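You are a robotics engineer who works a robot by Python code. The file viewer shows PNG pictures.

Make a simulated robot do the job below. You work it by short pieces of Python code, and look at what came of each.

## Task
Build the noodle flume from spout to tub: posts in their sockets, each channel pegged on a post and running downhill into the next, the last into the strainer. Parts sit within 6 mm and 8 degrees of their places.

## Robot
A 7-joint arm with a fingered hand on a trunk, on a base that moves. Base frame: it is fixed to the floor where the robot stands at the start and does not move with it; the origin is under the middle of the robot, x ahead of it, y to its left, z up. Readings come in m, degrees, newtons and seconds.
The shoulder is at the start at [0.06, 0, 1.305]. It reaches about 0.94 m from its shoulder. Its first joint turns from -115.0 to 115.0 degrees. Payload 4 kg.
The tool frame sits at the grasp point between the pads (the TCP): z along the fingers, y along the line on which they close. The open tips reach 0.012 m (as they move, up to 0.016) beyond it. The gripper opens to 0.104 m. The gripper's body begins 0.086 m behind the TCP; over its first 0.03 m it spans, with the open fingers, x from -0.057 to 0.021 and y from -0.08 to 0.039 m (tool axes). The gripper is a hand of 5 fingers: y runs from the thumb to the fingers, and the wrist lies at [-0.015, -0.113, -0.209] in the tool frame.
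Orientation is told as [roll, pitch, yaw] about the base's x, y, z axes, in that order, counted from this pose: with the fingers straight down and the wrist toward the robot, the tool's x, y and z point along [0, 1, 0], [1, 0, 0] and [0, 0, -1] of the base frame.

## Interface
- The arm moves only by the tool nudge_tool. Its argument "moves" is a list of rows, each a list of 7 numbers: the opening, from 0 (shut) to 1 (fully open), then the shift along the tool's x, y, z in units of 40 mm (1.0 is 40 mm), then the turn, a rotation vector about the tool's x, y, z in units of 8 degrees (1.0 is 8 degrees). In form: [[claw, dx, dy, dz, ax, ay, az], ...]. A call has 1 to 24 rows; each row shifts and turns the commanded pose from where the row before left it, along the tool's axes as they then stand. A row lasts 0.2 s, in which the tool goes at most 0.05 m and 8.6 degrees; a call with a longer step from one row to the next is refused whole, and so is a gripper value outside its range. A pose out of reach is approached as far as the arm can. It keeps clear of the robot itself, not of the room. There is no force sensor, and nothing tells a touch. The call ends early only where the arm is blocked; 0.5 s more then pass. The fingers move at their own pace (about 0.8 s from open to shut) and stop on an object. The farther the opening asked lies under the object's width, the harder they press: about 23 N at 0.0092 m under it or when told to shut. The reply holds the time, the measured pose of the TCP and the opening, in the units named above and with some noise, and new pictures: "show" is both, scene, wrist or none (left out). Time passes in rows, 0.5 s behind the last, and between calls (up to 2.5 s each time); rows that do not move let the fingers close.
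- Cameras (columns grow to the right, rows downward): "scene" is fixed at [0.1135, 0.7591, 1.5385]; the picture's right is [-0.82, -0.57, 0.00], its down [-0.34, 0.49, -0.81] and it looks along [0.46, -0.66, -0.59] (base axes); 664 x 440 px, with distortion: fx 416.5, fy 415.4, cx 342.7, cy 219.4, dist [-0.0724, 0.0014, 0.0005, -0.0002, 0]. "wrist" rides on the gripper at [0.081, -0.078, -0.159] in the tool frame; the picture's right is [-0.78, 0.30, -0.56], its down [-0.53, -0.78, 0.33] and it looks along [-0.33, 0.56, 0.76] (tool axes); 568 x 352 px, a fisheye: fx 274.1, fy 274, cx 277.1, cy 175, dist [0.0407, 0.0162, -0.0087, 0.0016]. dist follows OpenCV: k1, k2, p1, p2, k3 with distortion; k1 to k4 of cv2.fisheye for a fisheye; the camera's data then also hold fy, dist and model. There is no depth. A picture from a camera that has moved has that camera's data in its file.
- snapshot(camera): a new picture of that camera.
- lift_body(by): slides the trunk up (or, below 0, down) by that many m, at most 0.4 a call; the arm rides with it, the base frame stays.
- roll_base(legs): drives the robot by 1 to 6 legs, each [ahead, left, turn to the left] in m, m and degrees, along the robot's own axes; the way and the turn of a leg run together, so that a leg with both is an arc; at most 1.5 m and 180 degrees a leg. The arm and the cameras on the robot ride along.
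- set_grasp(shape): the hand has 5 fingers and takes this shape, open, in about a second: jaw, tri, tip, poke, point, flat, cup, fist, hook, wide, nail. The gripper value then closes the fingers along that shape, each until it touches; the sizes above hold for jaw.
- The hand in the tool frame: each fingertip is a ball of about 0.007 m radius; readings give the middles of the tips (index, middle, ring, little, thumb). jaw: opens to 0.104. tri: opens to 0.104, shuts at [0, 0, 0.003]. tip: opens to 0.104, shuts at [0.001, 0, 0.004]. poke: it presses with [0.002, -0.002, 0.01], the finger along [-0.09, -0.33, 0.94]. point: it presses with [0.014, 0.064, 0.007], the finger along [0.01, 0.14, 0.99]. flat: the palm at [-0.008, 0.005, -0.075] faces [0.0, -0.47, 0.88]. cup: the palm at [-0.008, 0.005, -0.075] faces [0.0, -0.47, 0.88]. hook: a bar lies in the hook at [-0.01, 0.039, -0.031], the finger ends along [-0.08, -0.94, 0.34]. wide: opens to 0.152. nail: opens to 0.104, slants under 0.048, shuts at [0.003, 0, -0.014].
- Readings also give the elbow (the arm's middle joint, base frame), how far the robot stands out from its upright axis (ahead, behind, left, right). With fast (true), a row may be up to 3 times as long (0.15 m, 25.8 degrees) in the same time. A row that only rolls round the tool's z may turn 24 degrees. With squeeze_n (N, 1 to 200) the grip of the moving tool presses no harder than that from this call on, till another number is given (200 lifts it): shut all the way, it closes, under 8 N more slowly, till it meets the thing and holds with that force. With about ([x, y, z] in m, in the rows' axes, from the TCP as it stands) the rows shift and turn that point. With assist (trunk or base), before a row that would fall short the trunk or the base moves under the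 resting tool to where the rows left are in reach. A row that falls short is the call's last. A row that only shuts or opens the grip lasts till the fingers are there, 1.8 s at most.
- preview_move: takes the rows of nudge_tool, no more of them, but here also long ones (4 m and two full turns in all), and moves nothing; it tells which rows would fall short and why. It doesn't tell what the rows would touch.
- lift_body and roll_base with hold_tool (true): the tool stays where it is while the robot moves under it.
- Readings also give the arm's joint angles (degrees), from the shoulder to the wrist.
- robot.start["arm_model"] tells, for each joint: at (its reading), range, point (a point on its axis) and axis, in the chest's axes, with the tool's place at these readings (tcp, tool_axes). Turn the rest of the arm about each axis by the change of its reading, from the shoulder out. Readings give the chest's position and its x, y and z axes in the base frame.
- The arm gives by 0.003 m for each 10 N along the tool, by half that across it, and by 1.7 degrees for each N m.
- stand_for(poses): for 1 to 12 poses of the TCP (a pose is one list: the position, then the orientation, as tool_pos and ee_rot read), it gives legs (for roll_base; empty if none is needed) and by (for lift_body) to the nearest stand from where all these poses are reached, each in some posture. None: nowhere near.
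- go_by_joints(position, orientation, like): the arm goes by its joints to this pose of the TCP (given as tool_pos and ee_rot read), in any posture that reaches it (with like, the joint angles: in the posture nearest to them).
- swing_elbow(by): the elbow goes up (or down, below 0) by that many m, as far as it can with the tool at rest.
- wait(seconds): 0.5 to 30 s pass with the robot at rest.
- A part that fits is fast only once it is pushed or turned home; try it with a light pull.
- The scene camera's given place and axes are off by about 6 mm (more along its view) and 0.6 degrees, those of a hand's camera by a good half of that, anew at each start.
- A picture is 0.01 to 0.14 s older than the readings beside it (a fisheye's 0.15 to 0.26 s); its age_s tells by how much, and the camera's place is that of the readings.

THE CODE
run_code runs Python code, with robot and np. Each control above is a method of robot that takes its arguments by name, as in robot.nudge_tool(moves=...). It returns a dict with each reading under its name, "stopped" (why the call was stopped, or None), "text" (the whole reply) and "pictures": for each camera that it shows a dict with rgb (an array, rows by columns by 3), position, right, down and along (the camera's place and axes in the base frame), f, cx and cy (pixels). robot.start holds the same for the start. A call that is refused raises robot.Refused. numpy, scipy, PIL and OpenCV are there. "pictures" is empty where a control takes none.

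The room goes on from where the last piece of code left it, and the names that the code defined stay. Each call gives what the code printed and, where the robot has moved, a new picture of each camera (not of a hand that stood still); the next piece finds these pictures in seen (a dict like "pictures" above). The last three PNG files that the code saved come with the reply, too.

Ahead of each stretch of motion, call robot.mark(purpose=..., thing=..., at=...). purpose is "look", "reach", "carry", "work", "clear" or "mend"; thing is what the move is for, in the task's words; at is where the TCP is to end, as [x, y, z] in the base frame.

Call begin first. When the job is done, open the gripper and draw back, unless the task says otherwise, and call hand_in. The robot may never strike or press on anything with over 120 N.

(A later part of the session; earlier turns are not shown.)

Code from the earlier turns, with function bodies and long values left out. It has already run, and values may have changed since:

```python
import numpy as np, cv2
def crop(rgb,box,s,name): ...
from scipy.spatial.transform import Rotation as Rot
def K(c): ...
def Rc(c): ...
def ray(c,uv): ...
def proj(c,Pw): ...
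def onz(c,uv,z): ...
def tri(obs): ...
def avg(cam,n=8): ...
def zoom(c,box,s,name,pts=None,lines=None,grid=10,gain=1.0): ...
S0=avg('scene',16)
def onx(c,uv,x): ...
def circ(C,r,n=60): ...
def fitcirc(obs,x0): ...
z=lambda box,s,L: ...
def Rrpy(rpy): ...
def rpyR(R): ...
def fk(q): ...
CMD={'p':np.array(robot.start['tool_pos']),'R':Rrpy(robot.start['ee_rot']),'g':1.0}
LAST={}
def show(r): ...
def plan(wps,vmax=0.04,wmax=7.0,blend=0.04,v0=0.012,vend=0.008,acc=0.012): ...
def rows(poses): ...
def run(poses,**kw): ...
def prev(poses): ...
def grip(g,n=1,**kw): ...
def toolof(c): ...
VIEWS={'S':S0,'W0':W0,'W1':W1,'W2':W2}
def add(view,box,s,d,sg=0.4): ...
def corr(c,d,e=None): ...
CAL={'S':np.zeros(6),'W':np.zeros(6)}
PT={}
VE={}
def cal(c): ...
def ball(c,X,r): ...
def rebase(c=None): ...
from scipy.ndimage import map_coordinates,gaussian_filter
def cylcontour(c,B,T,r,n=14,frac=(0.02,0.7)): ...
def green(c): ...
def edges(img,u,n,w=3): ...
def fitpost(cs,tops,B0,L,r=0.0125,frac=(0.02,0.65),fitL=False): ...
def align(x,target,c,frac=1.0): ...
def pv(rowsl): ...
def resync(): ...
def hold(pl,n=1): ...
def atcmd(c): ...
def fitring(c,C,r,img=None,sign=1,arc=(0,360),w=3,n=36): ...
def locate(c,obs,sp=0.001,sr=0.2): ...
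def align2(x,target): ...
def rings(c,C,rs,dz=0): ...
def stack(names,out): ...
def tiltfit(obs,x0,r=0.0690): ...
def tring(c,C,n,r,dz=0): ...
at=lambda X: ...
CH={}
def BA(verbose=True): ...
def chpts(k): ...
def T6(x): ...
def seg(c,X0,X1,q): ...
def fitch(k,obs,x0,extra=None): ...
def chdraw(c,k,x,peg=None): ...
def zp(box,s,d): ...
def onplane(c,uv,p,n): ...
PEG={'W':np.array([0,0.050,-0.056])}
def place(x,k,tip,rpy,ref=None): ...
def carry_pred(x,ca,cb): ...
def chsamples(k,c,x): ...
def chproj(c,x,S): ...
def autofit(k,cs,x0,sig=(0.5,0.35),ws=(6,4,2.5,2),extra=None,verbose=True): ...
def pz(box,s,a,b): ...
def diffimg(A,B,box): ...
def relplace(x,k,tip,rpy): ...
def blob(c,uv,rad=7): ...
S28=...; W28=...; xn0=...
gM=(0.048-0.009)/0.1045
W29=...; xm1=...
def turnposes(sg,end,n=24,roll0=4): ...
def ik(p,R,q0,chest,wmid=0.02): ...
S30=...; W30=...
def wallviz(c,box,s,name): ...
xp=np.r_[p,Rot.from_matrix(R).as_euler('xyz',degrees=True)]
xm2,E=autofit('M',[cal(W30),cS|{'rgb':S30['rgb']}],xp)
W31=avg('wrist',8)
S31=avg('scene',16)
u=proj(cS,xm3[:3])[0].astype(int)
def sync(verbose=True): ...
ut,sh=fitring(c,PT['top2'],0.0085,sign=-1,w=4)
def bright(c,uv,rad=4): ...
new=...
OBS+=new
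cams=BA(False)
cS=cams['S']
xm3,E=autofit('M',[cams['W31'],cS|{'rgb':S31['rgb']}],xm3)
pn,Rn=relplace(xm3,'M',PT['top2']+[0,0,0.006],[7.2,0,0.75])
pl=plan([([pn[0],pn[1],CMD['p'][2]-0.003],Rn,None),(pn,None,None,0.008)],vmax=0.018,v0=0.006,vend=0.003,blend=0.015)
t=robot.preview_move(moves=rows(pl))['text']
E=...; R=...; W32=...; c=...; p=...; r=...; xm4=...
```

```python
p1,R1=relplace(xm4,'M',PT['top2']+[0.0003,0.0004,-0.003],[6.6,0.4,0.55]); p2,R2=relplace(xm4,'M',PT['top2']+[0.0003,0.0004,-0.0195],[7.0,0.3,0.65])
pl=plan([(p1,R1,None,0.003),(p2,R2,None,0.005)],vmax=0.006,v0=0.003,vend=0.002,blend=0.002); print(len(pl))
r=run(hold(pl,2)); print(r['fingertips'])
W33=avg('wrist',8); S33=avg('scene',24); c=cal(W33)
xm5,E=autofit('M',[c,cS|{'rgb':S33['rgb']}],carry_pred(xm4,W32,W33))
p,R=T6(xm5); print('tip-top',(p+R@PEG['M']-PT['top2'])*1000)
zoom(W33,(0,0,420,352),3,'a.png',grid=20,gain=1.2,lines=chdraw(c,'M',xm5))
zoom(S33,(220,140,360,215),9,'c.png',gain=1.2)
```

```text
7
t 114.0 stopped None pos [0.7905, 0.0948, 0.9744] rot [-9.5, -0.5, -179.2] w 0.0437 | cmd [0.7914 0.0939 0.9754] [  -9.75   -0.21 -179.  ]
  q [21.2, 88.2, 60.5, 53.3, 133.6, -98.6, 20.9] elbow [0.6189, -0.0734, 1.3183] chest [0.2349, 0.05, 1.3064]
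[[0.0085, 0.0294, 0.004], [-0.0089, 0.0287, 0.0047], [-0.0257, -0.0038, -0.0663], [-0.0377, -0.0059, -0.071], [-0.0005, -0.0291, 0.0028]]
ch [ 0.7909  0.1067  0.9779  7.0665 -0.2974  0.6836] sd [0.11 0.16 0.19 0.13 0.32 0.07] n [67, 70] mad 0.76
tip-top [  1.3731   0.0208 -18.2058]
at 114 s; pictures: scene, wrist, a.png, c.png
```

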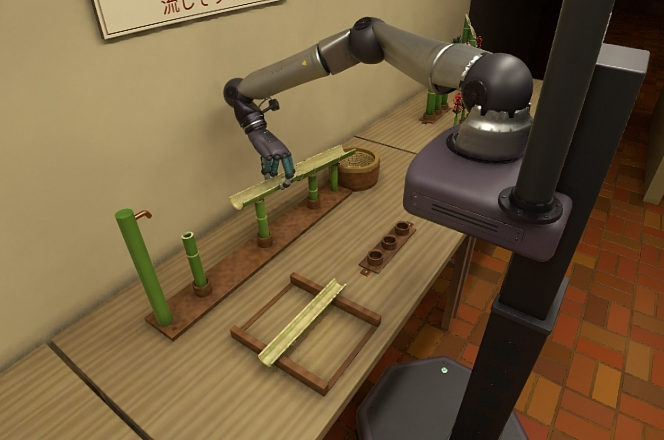

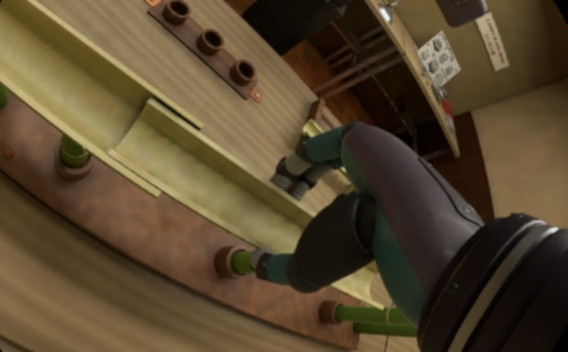

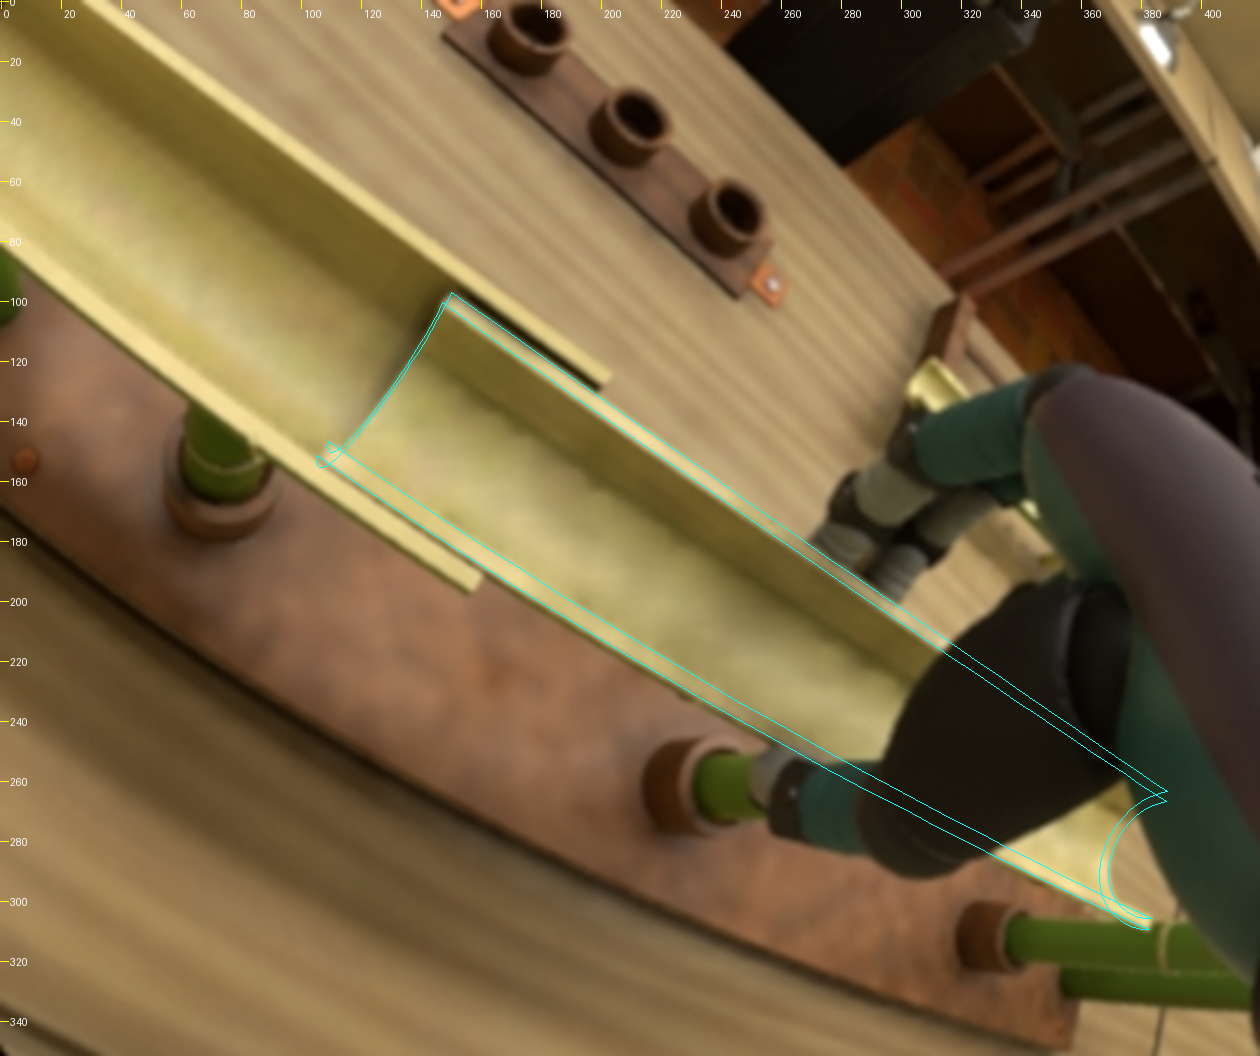

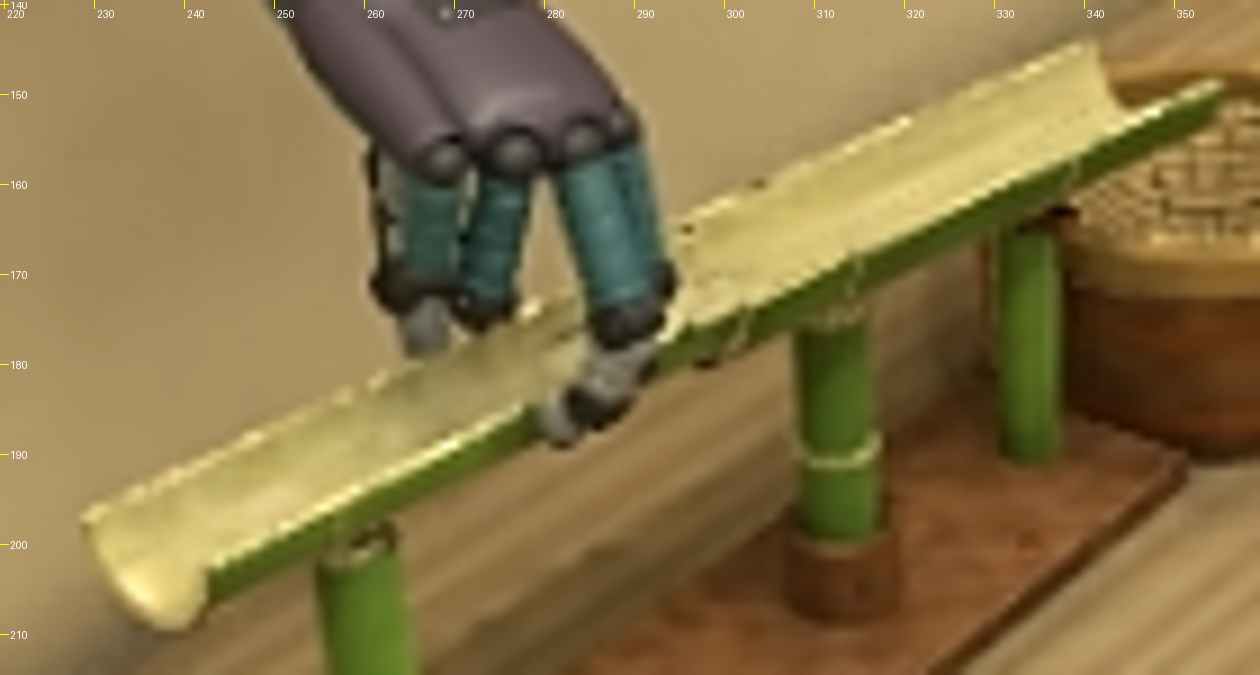

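```python
resync()
p=CMD['p'].copy();R=CMD['R'].copy(); q=p+[-0.001,0,-0.002]
r=run([(q,R,gM),(q,R,gM),(q+[0,0,0.0005],R,0.5),(q+[0,0,0.0015],R,0.62),(q+[0,0,0.003],R,0.62)])
robot.mark(purpose='clear',thing='medium channel',at=[0.74,0.11,1.04])
pl=plan([(p+[-0.001,-0.006,0.06],None,0.62,0.02),([0.735,0.11,1.045],Rrpy([-8.5,0,-165]),0.6,0.03)],vmax=0.03,v0=0.008,vend=0.025,blend=0.02); run(pl)
resync()
a,b=CH['N']; u=(b-a)/np.linalg.norm(b-a); GN=(a+b)/2+0.016*u; print(GN)
st=np.array([6]+[7.6]*19+[6.5,4.5,2.5,1]); s_=np.cumsum(st)/st.sum()
r0=rpyR(CMD['R']); p0=CMD['p'].copy(); end=np.array([GN[0],GN[1],0.885]); pl=[]
c1=np.array([0.56,0.17,1.05]); c2=np.array([GN[0],GN[1],1.0])
for s in s_:
    P_=(1-s)**3*p0+3*s*(1-s)**2*c1+3*s*s*(1-s)*c2+s**3*end
    pl.append((P_,Rrpy([r0[0]*(1-s),r0[1]*(1-s),r0[2]+(1-r0[2])*s]),0.6-0.08*s))
t=robot.preview_move(moves=rows(pl))['text']; print(t)
if 'every row' in t:
    robot.mark(purpose='reach',thing='narrow channel',at=[float(GN[0]),float(GN[1]),0.844])
    r=run(pl)
    W34=avg('wrist',8); S34=avg('scene',16); print(toolof(W34)[0],rpyR(toolof(W34)[1]))
    zoom(W34,(60,40,420,340),4,'a.png',grid=20,lines=chdraw(cal(W34),'N',xn0))
    zoom(S34,(220,135,385,215),8,'b.png',gain=1.2,lines=chdraw(cS,'M',xm5))
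```

```text
sync [0.7912 0.094  0.9751] [  -9.7447   -0.3815 -178.9381] n 30 res 0.0011 dcmd [-0.2  0.1 -0.2]
t 116.2 stopped None pos [0.7901, 0.0946, 0.976] rot [-9.5, -0.5, -179.3] w 0.0633 | cmd [0.7902 0.094  0.9761] [  -9.74   -0.38 -178.94]
  q [21.5, 88.1, 60.5, 53.8, 133.6, -98.5, 21.1] elbow [0.6192, -0.0759, 1.3191] chest [0.235, 0.05, 1.3064]
t 117.9 stopped None pos [0.7361, 0.1095, 1.0455] rot [-8.2, 0.0, -165.0] w 0.0618 | cmd [0.735 0.11  1.045] [  -8.5    0.  -165. ]
  q [24.8, 77.7, 63.4, 72.9, 132.9, -100.0, 21.3] elbow [0.6002, -0.0929, 1.3835] chest [0.2348, 0.0501, 1.3064]
sync [0.735  0.11   1.0449] [  -8.3985    0.0334 -164.9905] n 35 res 0.0008 dcmd [-0.   0.  -0.1]
[0.5164 0.338  0.8457]
every row is in reach
fingertips at the last pose, as now bent (base frame): [[0.555, 0.347, 0.882], [0.555, 0.33, 0.882], [0.51, 0.313, 0.941], [0.508, 0.302, 0.948], [0.477, 0.338, 0.883]]
t 123.0 stopped None pos [0.5165, 0.3379, 0.8865] rot [-0.2, 0.1, 1.2] w 0.0552 | cmd [0.5164 0.338  0.885 ] [-0.  0.  1.]
  q [-23.1, 84.0, 41.1, 118.2, 48.5, -77.8, -23.3] elbow [0.611, 0.1902, 1.3429] chest [0.2328, 0.0522, 1.3078]
[0.5177 0.3362 0.8854] [-0.2702  0.0562  1.0085]
at 123 s; pictures: scene, wrist, a.png, b.png
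```

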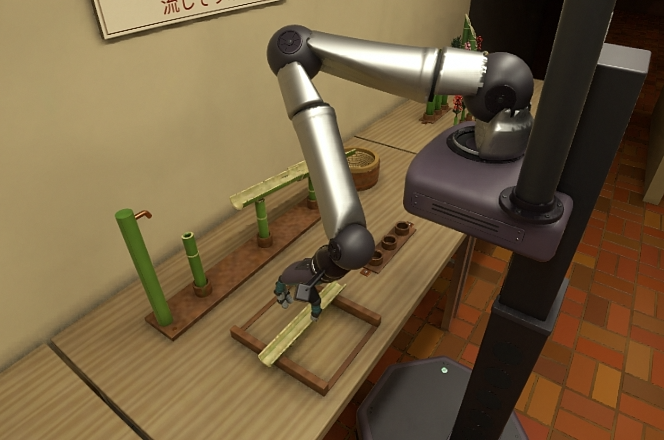

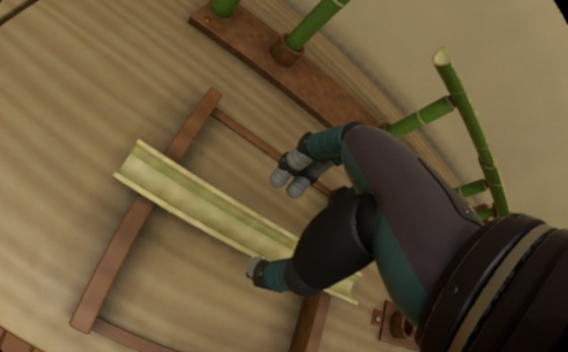

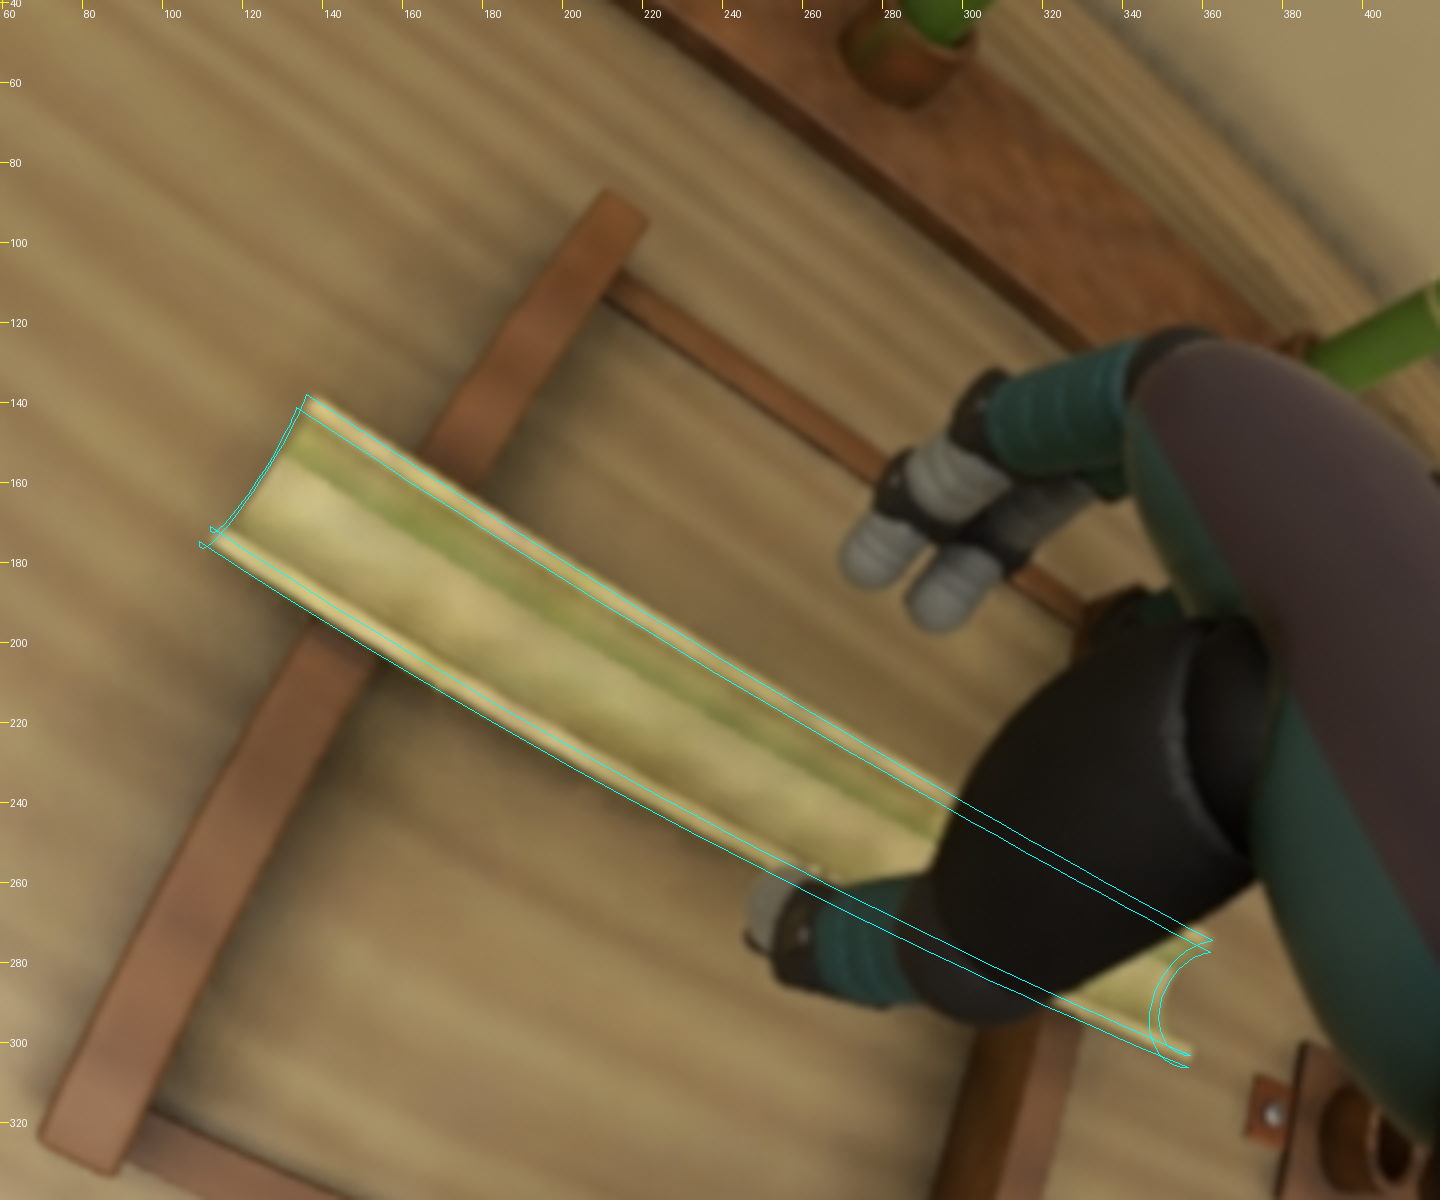

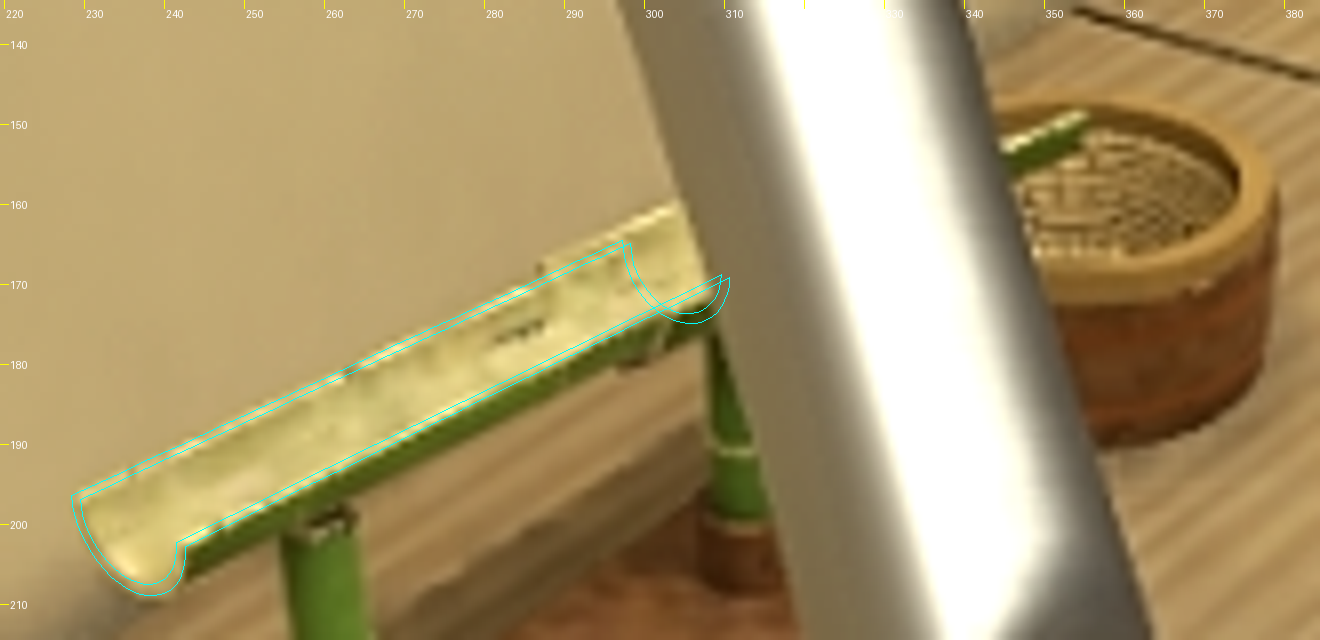

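```python
xn,_=autofit('N',[cal(W34),cS|{'rgb':S0['rgb']}],xn0)
p,R=T6(xn); print('peg from earlier wrist view',R.T@(onplane(cal(W28),(229.5,150.5),p,R[:,0])-p))
pm=toolof(W34)[0]; err=(pm+np.array(LAST['tool_pos']))/2-CMD['p']; print(err)
g=p+R@[0,0.016,0]+[-0.0003,0,0]-err*0.5; g[2]=0.8442; print(g)
pl=plan([(g+[0,0,0.015],[0,0,1],0.5),(g,None,0.48,0.008)],vmax=0.014,vend=0.004,blend=0.006)
gN=(0.036-0.009)/0.1045
r=run(hold(pl,1)+[(g,pl[-1][1],0.37)]+[(g,pl[-1][1],gN)]*3); print(r['fingertips'])
if 0.024<r['gripper_width']<0.036:
    p=CMD['p'].copy()
    robot.mark(purpose='carry',thing='narrow channel',at=[0.786,0.34,1.003])
    pl=plan([(p+[0,0,0.06],None,None,0.015),([0.62,0.333,1.045],[5,0,0.8],None),([0.71,0.333,1.05],None,None)],vmax=0.035,v0=0.004,vend=0.008,blend=0.035,acc=0.008)
    r=run(hold(pl,2)); print(r['fingertips'])
    W35=avg('wrist',8); S35=avg('scene',20); print(toolof(W35)[0],rpyR(toolof(W35)[1]))
    pt,Rt=toolof(W35); xg=np.r_[pt+Rt@[-0.016,0,-0.002],rpyR(Rt)+[2,0,0]]
    xn1,E=autofit('N',[cal(W35),cS|{'rgb':S35['rgb']}],xg,ws=(9,6,4,2.5,2))
    PEG['N']=np.array([0,0.052,-0.042]); p,R=T6(xn1)
    zoom(W35,(80,20,420,340),4,'a.png',grid=20,pts=E[0],lines=chdraw(cal(W35),'N',xn1))
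    u=proj(cS,xn1[:3])[0].astype(int)
    zoom(S35,(u[0]-75,u[1]-45,u[0]+65,u[1]+50),9,'b.png',gain=1.2,lines=chdraw(cS,'N',xn1),pts=proj(cS,[p+R@PEG['N']]))
```

```text
ch [ 0.5183  0.3213  0.8431 -0.7015 -3.2959  0.6908] sd [0.16 0.17 0.31 0.15 0.56 0.08] n [76, 95] mad 0.58
peg from earlier wrist view [ 0.      0.0521 -0.046 ]
[ 0.0007 -0.001   0.001 ]
[0.5175 0.3378 0.8442]
t 126.4 stopped None pos [0.5179, 0.3401, 0.8467] rot [-0.1, 0.1, 0.9] w 0.0301 | cmd [0.5175 0.3378 0.8442] [0. 0. 1.]
  q [-25.0, 89.3, 37.7, 113.0, 45.1, -76.3, -21.7] elbow [0.6095, 0.1997, 1.31] chest [0.2328, 0.0524, 1.3078]
[[0.0091, 0.0223, 0.0035], [-0.0072, 0.0222, 0.0037], [-0.0239, -0.0062, -0.0633], [-0.036, -0.0067, -0.0689], [-0.0003, -0.0231, 0.0021]]
t 130.0 stopped None pos [0.7105, 0.3328, 1.0501] rot [4.9, 0.0, 1.0] w 0.0317 | cmd [0.71  0.333 1.05 ] [5.  0.  0.8]
  q [2.6, 57.6, 52.6, 111.4, 65.9, -52.3, -58.7] elbow [0.5837, 0.0392, 1.4923] chest [0.2326, 0.0533, 1.3061]
[[0.0091, 0.0223, 0.0035], [-0.0091, 0.0219, 0.0027], [-0.0251, -0.0042, -0.0652], [-0.0366, -0.0062, -0.071], [-0.0003, -0.0231, 0.0021]]
[0.7096 0.3336 1.0506] [ 4.9829 -0.0057  0.9622]
ch [0.7095 0.3176 1.0503 6.4863 0.0275 1.1154] sd [0.12 0.14 0.18 0.11 0.32 0.08] n [68, 67] mad 0.51
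at 130 s; pictures: scene, wrist, a.png, b.png
```

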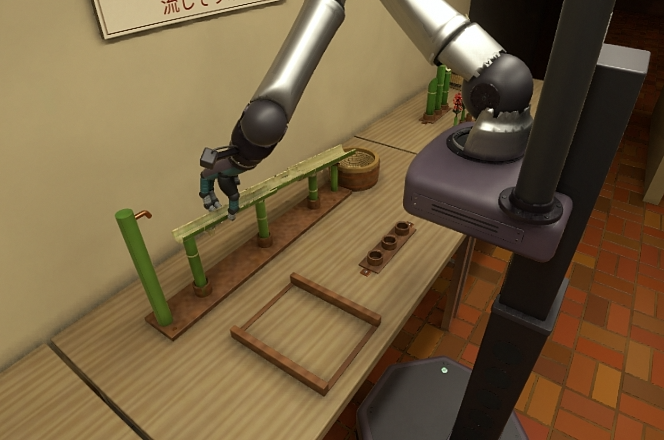

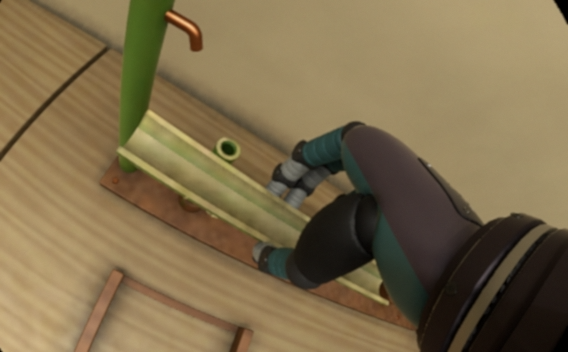

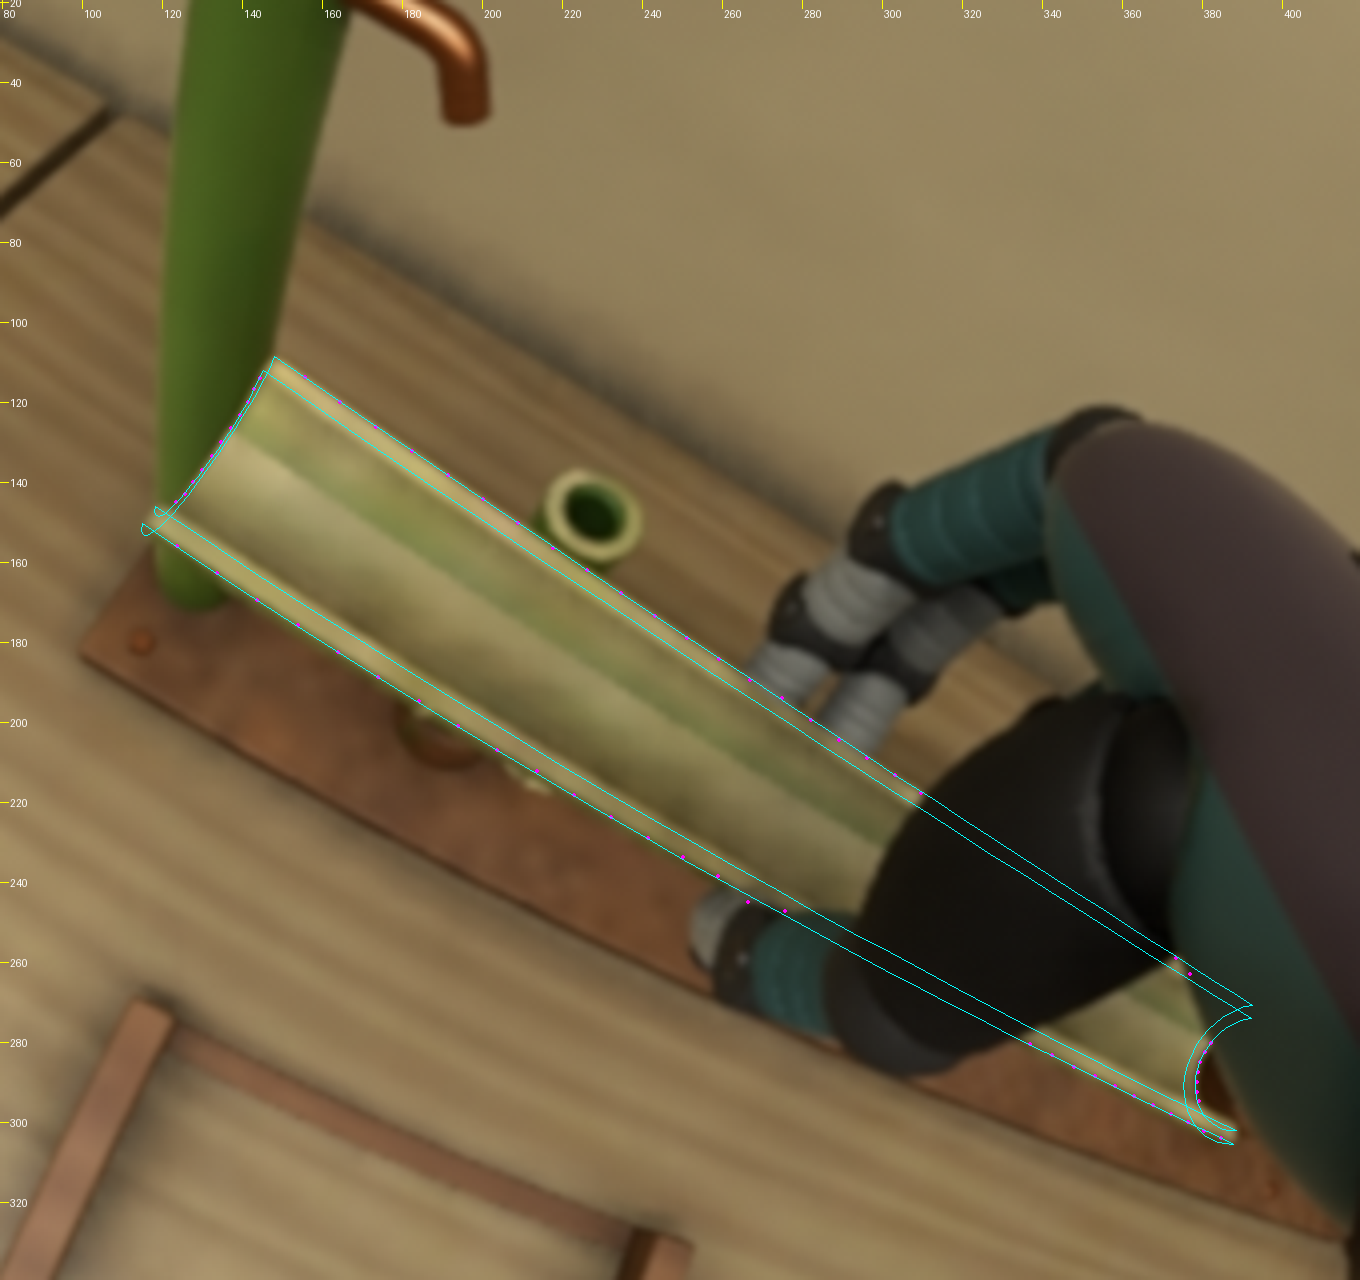

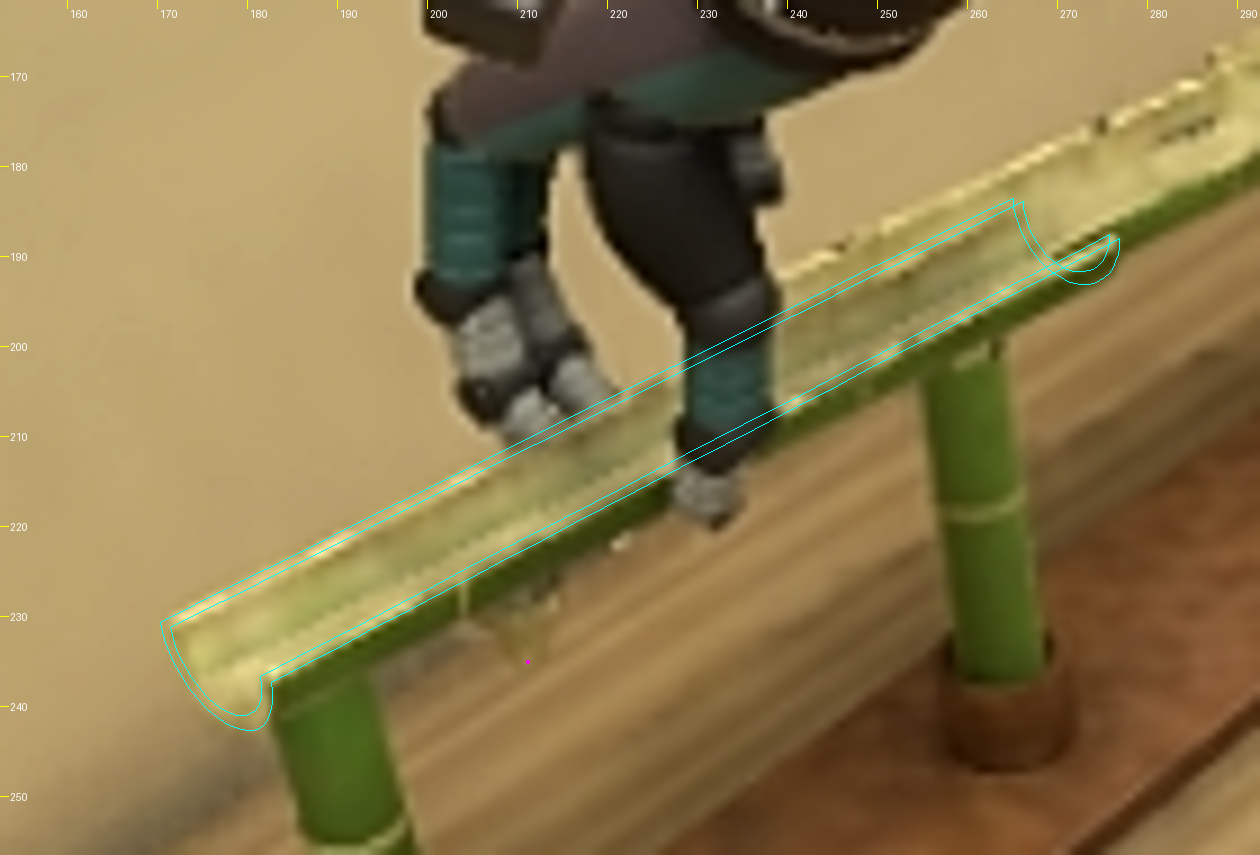

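```python
c=cal(W35); ut,sh=fitring(c,PT['top1'],0.0085,sign=-1,w=4); print(ut,sh)
c35=locate(c,[(PT['top1'],ut,0.4),(PT['nail1'],pz((80,20),4,143,642),0.5)])
sp,e=tri([(c35,pz((80,20),4,466,117)),(cS,(149.6,216.2)),(cams['W4'],pz((130,0),7,778,860))]); print('spout tip',sp,e)
xn1,E=autofit('N',[c35,cS|{'rgb':S35['rgb']}],xn1); p,R=T6(xn1)
zoom(diffimg(S35,S34,(200,236,225,245)),(198,220,226,244),24,'/tmp/3.png',grid=2,pts=proj(cS,[p+R@PEG['N']]))
resync()
pn,Rn=relplace(xn1,'N',PT['top1']+[0,0,0.006],[6.8,0,0.75]); print(pn,rpyR(Rn))
if sp[2]>1.062:
    pl=plan([(pn+[-0.045,0,0.011],Rn,None),(pn+[0,0,0.011],None,None,0.014),(pn,None,None,0.005)],vmax=0.016,v0=0.006,vend=0.003,blend=0.005)
    r=run(hold(pl,2)); print(r['fingertips'])
    W36=avg('wrist',8); S36=avg('scene',24)
    c=cal(W36); un=blob(W36,proj(c,PT['nail1'])[0]); c36=locate(c,[(PT['nail1'],un,0.4)])
    xn2,E=autofit('N',[c36,cS|{'rgb':S36['rgb']}],carry_pred(xn1,W35,W36))
    p,R=T6(xn2); print('tip-top',(p+R@PEG['N']-PT['top1'])*1000)
    zoom(W36,(60,30,420,345),3,'a.png',grid=20,gain=1.2,pts=np.vstack([E[0],un]),lines=chdraw(c36,'N',xn2)+rings(c36,PT['top1'],(0.0125,))+rings(c36,PT['sock1'],(0.02,)))
    box=(173,219,199,243)
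    zoom(diffimg(S36,S34,(173,236,199,243)),box,20,'/tmp/1.png',grid=2,pts=proj(cS,[p+R@PEG['N'],PT['top1']]))
    zoom(S36,box,20,'/tmp/2.png',grid=2,gain=1.4)
    stack(['/tmp/3.png','/tmp/1.png','/tmp/2.png'],'b.png')
    zoom(S36,(125,165,275,255),9,'c.png',gain=1.2)
```

```text
[228.1599 147.8911] [-0.6093 -0.9095 -0.368 ]
locate [-0.2519 -0.5376  0.332 ] [-0.1014  0.1302  0.0235] res [ 0.5 -0.2 -0.5  0.7]
spout tip [0.7849 0.4472 1.0746] [array([0.5, 0.2]), array([ 0.2, -0.2]), array([-1.5, -0.7])]
ch [0.7089 0.3169 1.0507 6.372  0.1074 1.1165] sd [0.12 0.13 0.18 0.11 0.32 0.08] n [68, 66] mad 0.47
sync [0.7103 0.3335 1.0503] [ 5.0689 -0.0008  0.8002] n 35 res 0.0009 dcmd [0.3 0.5 0.3]
[0.7882 0.3422 1.0271] [ 5.4974 -0.1057  0.4329]
t 132.8 stopped None pos [0.7872, 0.3425, 1.0282] rot [5.3, -0.3, 0.5] w 0.0317 | cmd [0.7882 0.3422 1.0271] [ 5.5  -0.11  0.43]
  q [1.3, 63.8, 49.2, 97.2, 67.5, -47.3, -68.2] elbow [0.6023, 0.046, 1.459] chest [0.2337, 0.054, 1.3047]
[[0.0076, 0.0215, 0.0044], [-0.008, 0.0218, 0.0032], [-0.0251, -0.0042, -0.0652], [-0.0366, -0.0062, -0.071], [-0.0003, -0.0231, 0.0021]]
locate [-0.048   0.0072 -0.0038] [0.0017 0.0128 0.0032] res [-0.  0.]
ch [ 0.7866  0.3246  1.0282  7.5985 -0.4587  0.8064] sd [0.15 0.24 0.23 0.15 0.38 0.11] n [64, 54] mad 0.68
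tip-top [ 0.0796 -0.4487  7.7105]
at 133 s; pictures: scene, wrist, a.png, b.png, c.png
```

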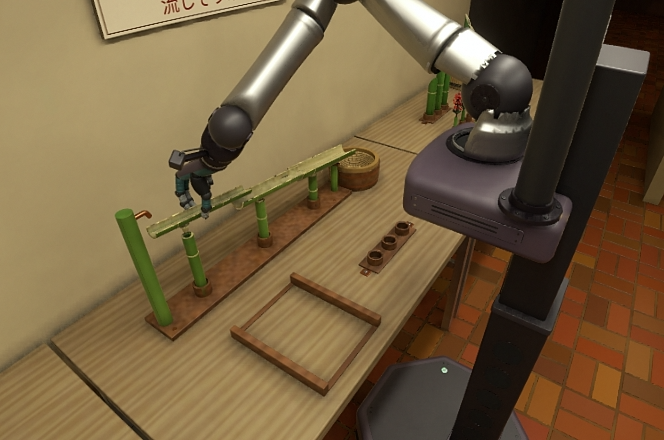

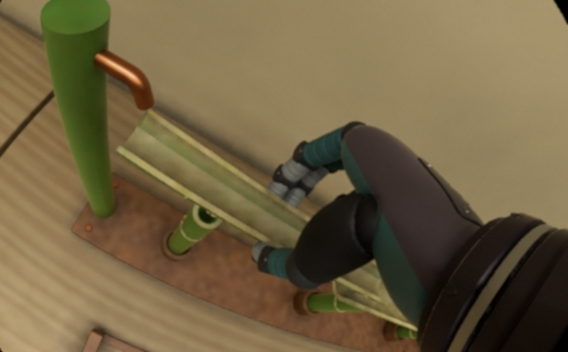

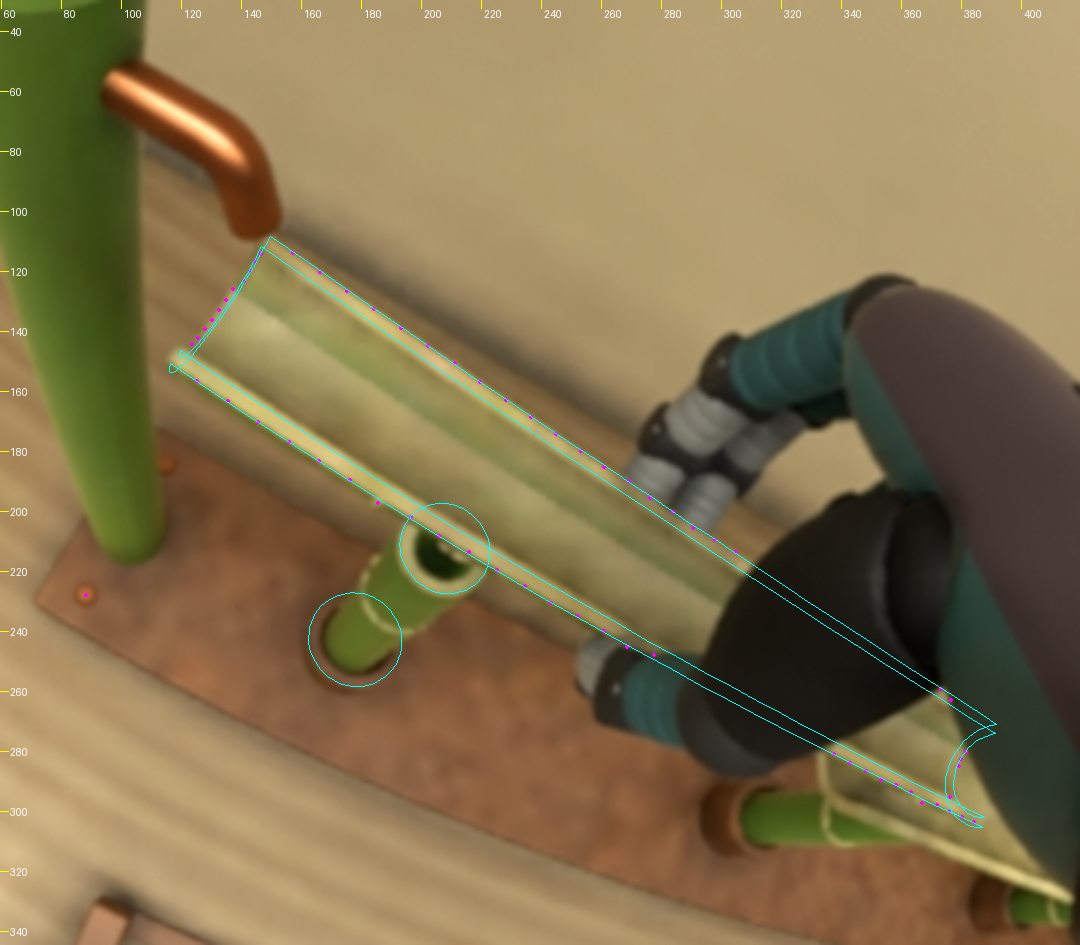

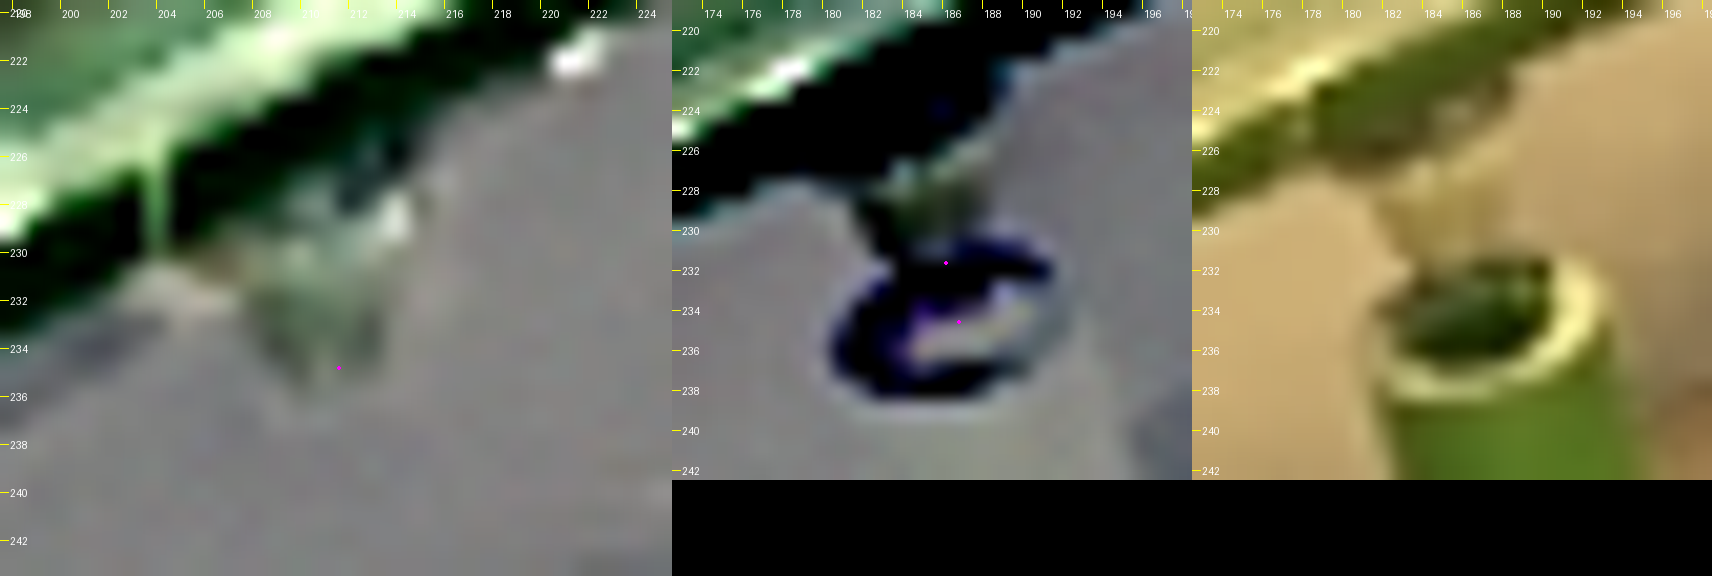

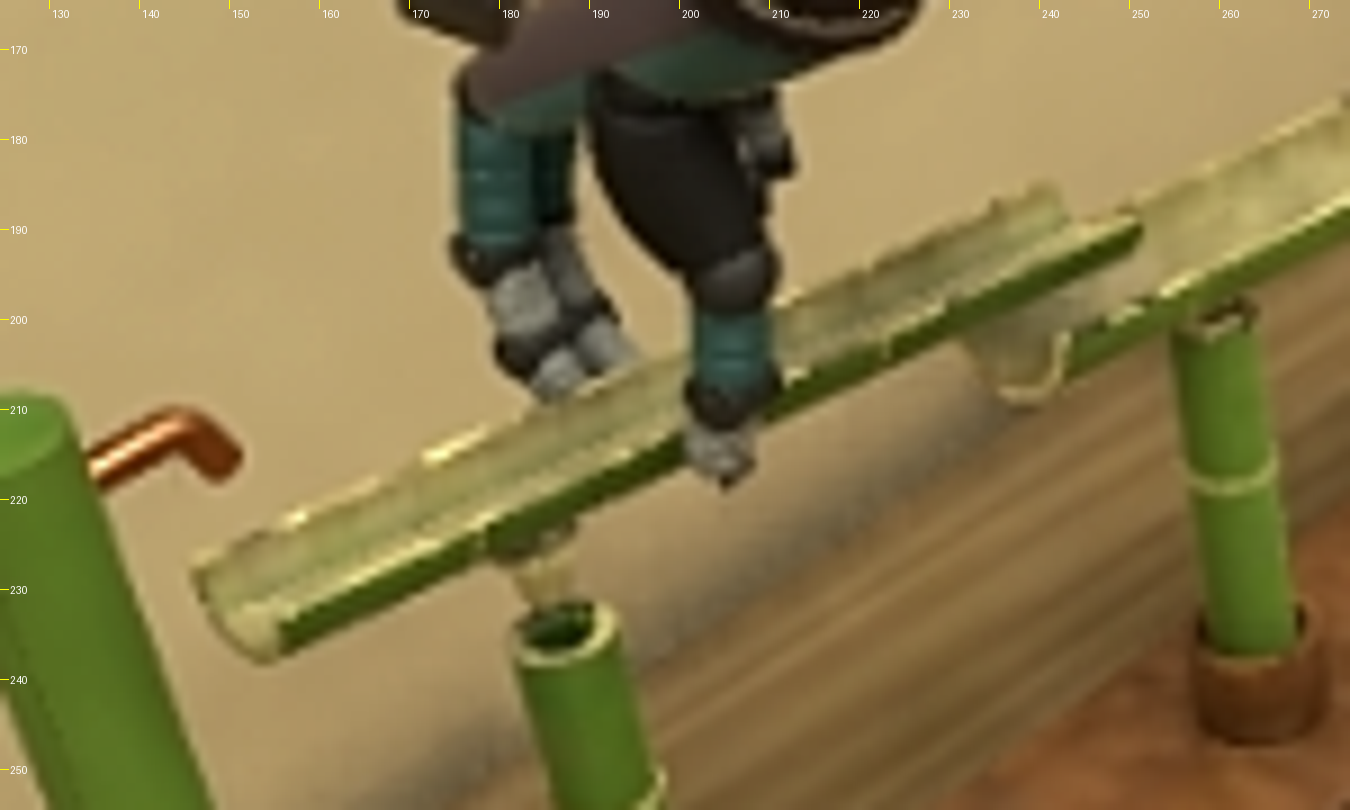

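```python
off=np.array([-0.0002,-0.0006,0])
p1,R1=relplace(xn2,'N',PT['top1']+off+[0,0,-0.002],[7.2,-0.2,0.75]); p2,R2=relplace(xn2,'N',PT['top1']+off+[0,0,-0.0195],[7.0,0,0.75])
pl=plan([(p1,R1,None,0.004),(p2,R2,None,0.005)],vmax=0.006,v0=0.003,vend=0.002,blend=0.002); print(len(pl))
r=run(hold(pl,2)); print(r['fingertips'])
W37=avg('wrist',8); S37=avg('scene',24)
c=cal(W37); un=blob(W37,proj(c,PT['nail1'])[0]); c37=locate(c,[(PT['nail1'],un,0.4)])
xn3,E=autofit('N',[c37,cS|{'rgb':S37['rgb']}],carry_pred(xn2,W36,W37))
p,R=T6(xn3); print('tip-top',(p+R@PEG['N']-PT['top1'])*1000)
zoom(W37,(60,20,430,352),3,'a.png',grid=20,gain=1.2,lines=chdraw(c37,'N',xn3))
zoom(S37,(125,165,275,255),9,'c.png',gain=1.2)
```

```text
6
t 134.6 stopped None pos [0.7878, 0.3425, 1.0034] rot [4.9, 0.0, 0.4] w 0.0307 | cmd [0.7882 0.3424 1.0003] [4.9  0.35 0.37]
  q [0.1, 67.0, 47.2, 95.7, 64.7, -46.9, -66.3] elbow [0.6106, 0.0503, 1.443] chest [0.2335, 0.0538, 1.3047]
[[0.0076, 0.0215, 0.0044], [-0.008, 0.0218, 0.0032], [-0.0251, -0.0042, -0.0652], [-0.0366, -0.0062, -0.071], [-0.0003, -0.0231, 0.0021]]
locate [-0.7317 -0.278  -0.1546] [-0.0776  0.1839  0.0366] res [-0.1  0.4]
ch [ 0.7874  0.3243  1.0032  7.7007 -0.0777  0.979 ] sd [0.18 0.29 0.27 0.19 0.37 0.13] n [63, 64] mad 0.8
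tip-top [  0.4578  -0.6295 -17.216 ]
at 135 s; pictures: scene, wrist, a.png, c.png
```

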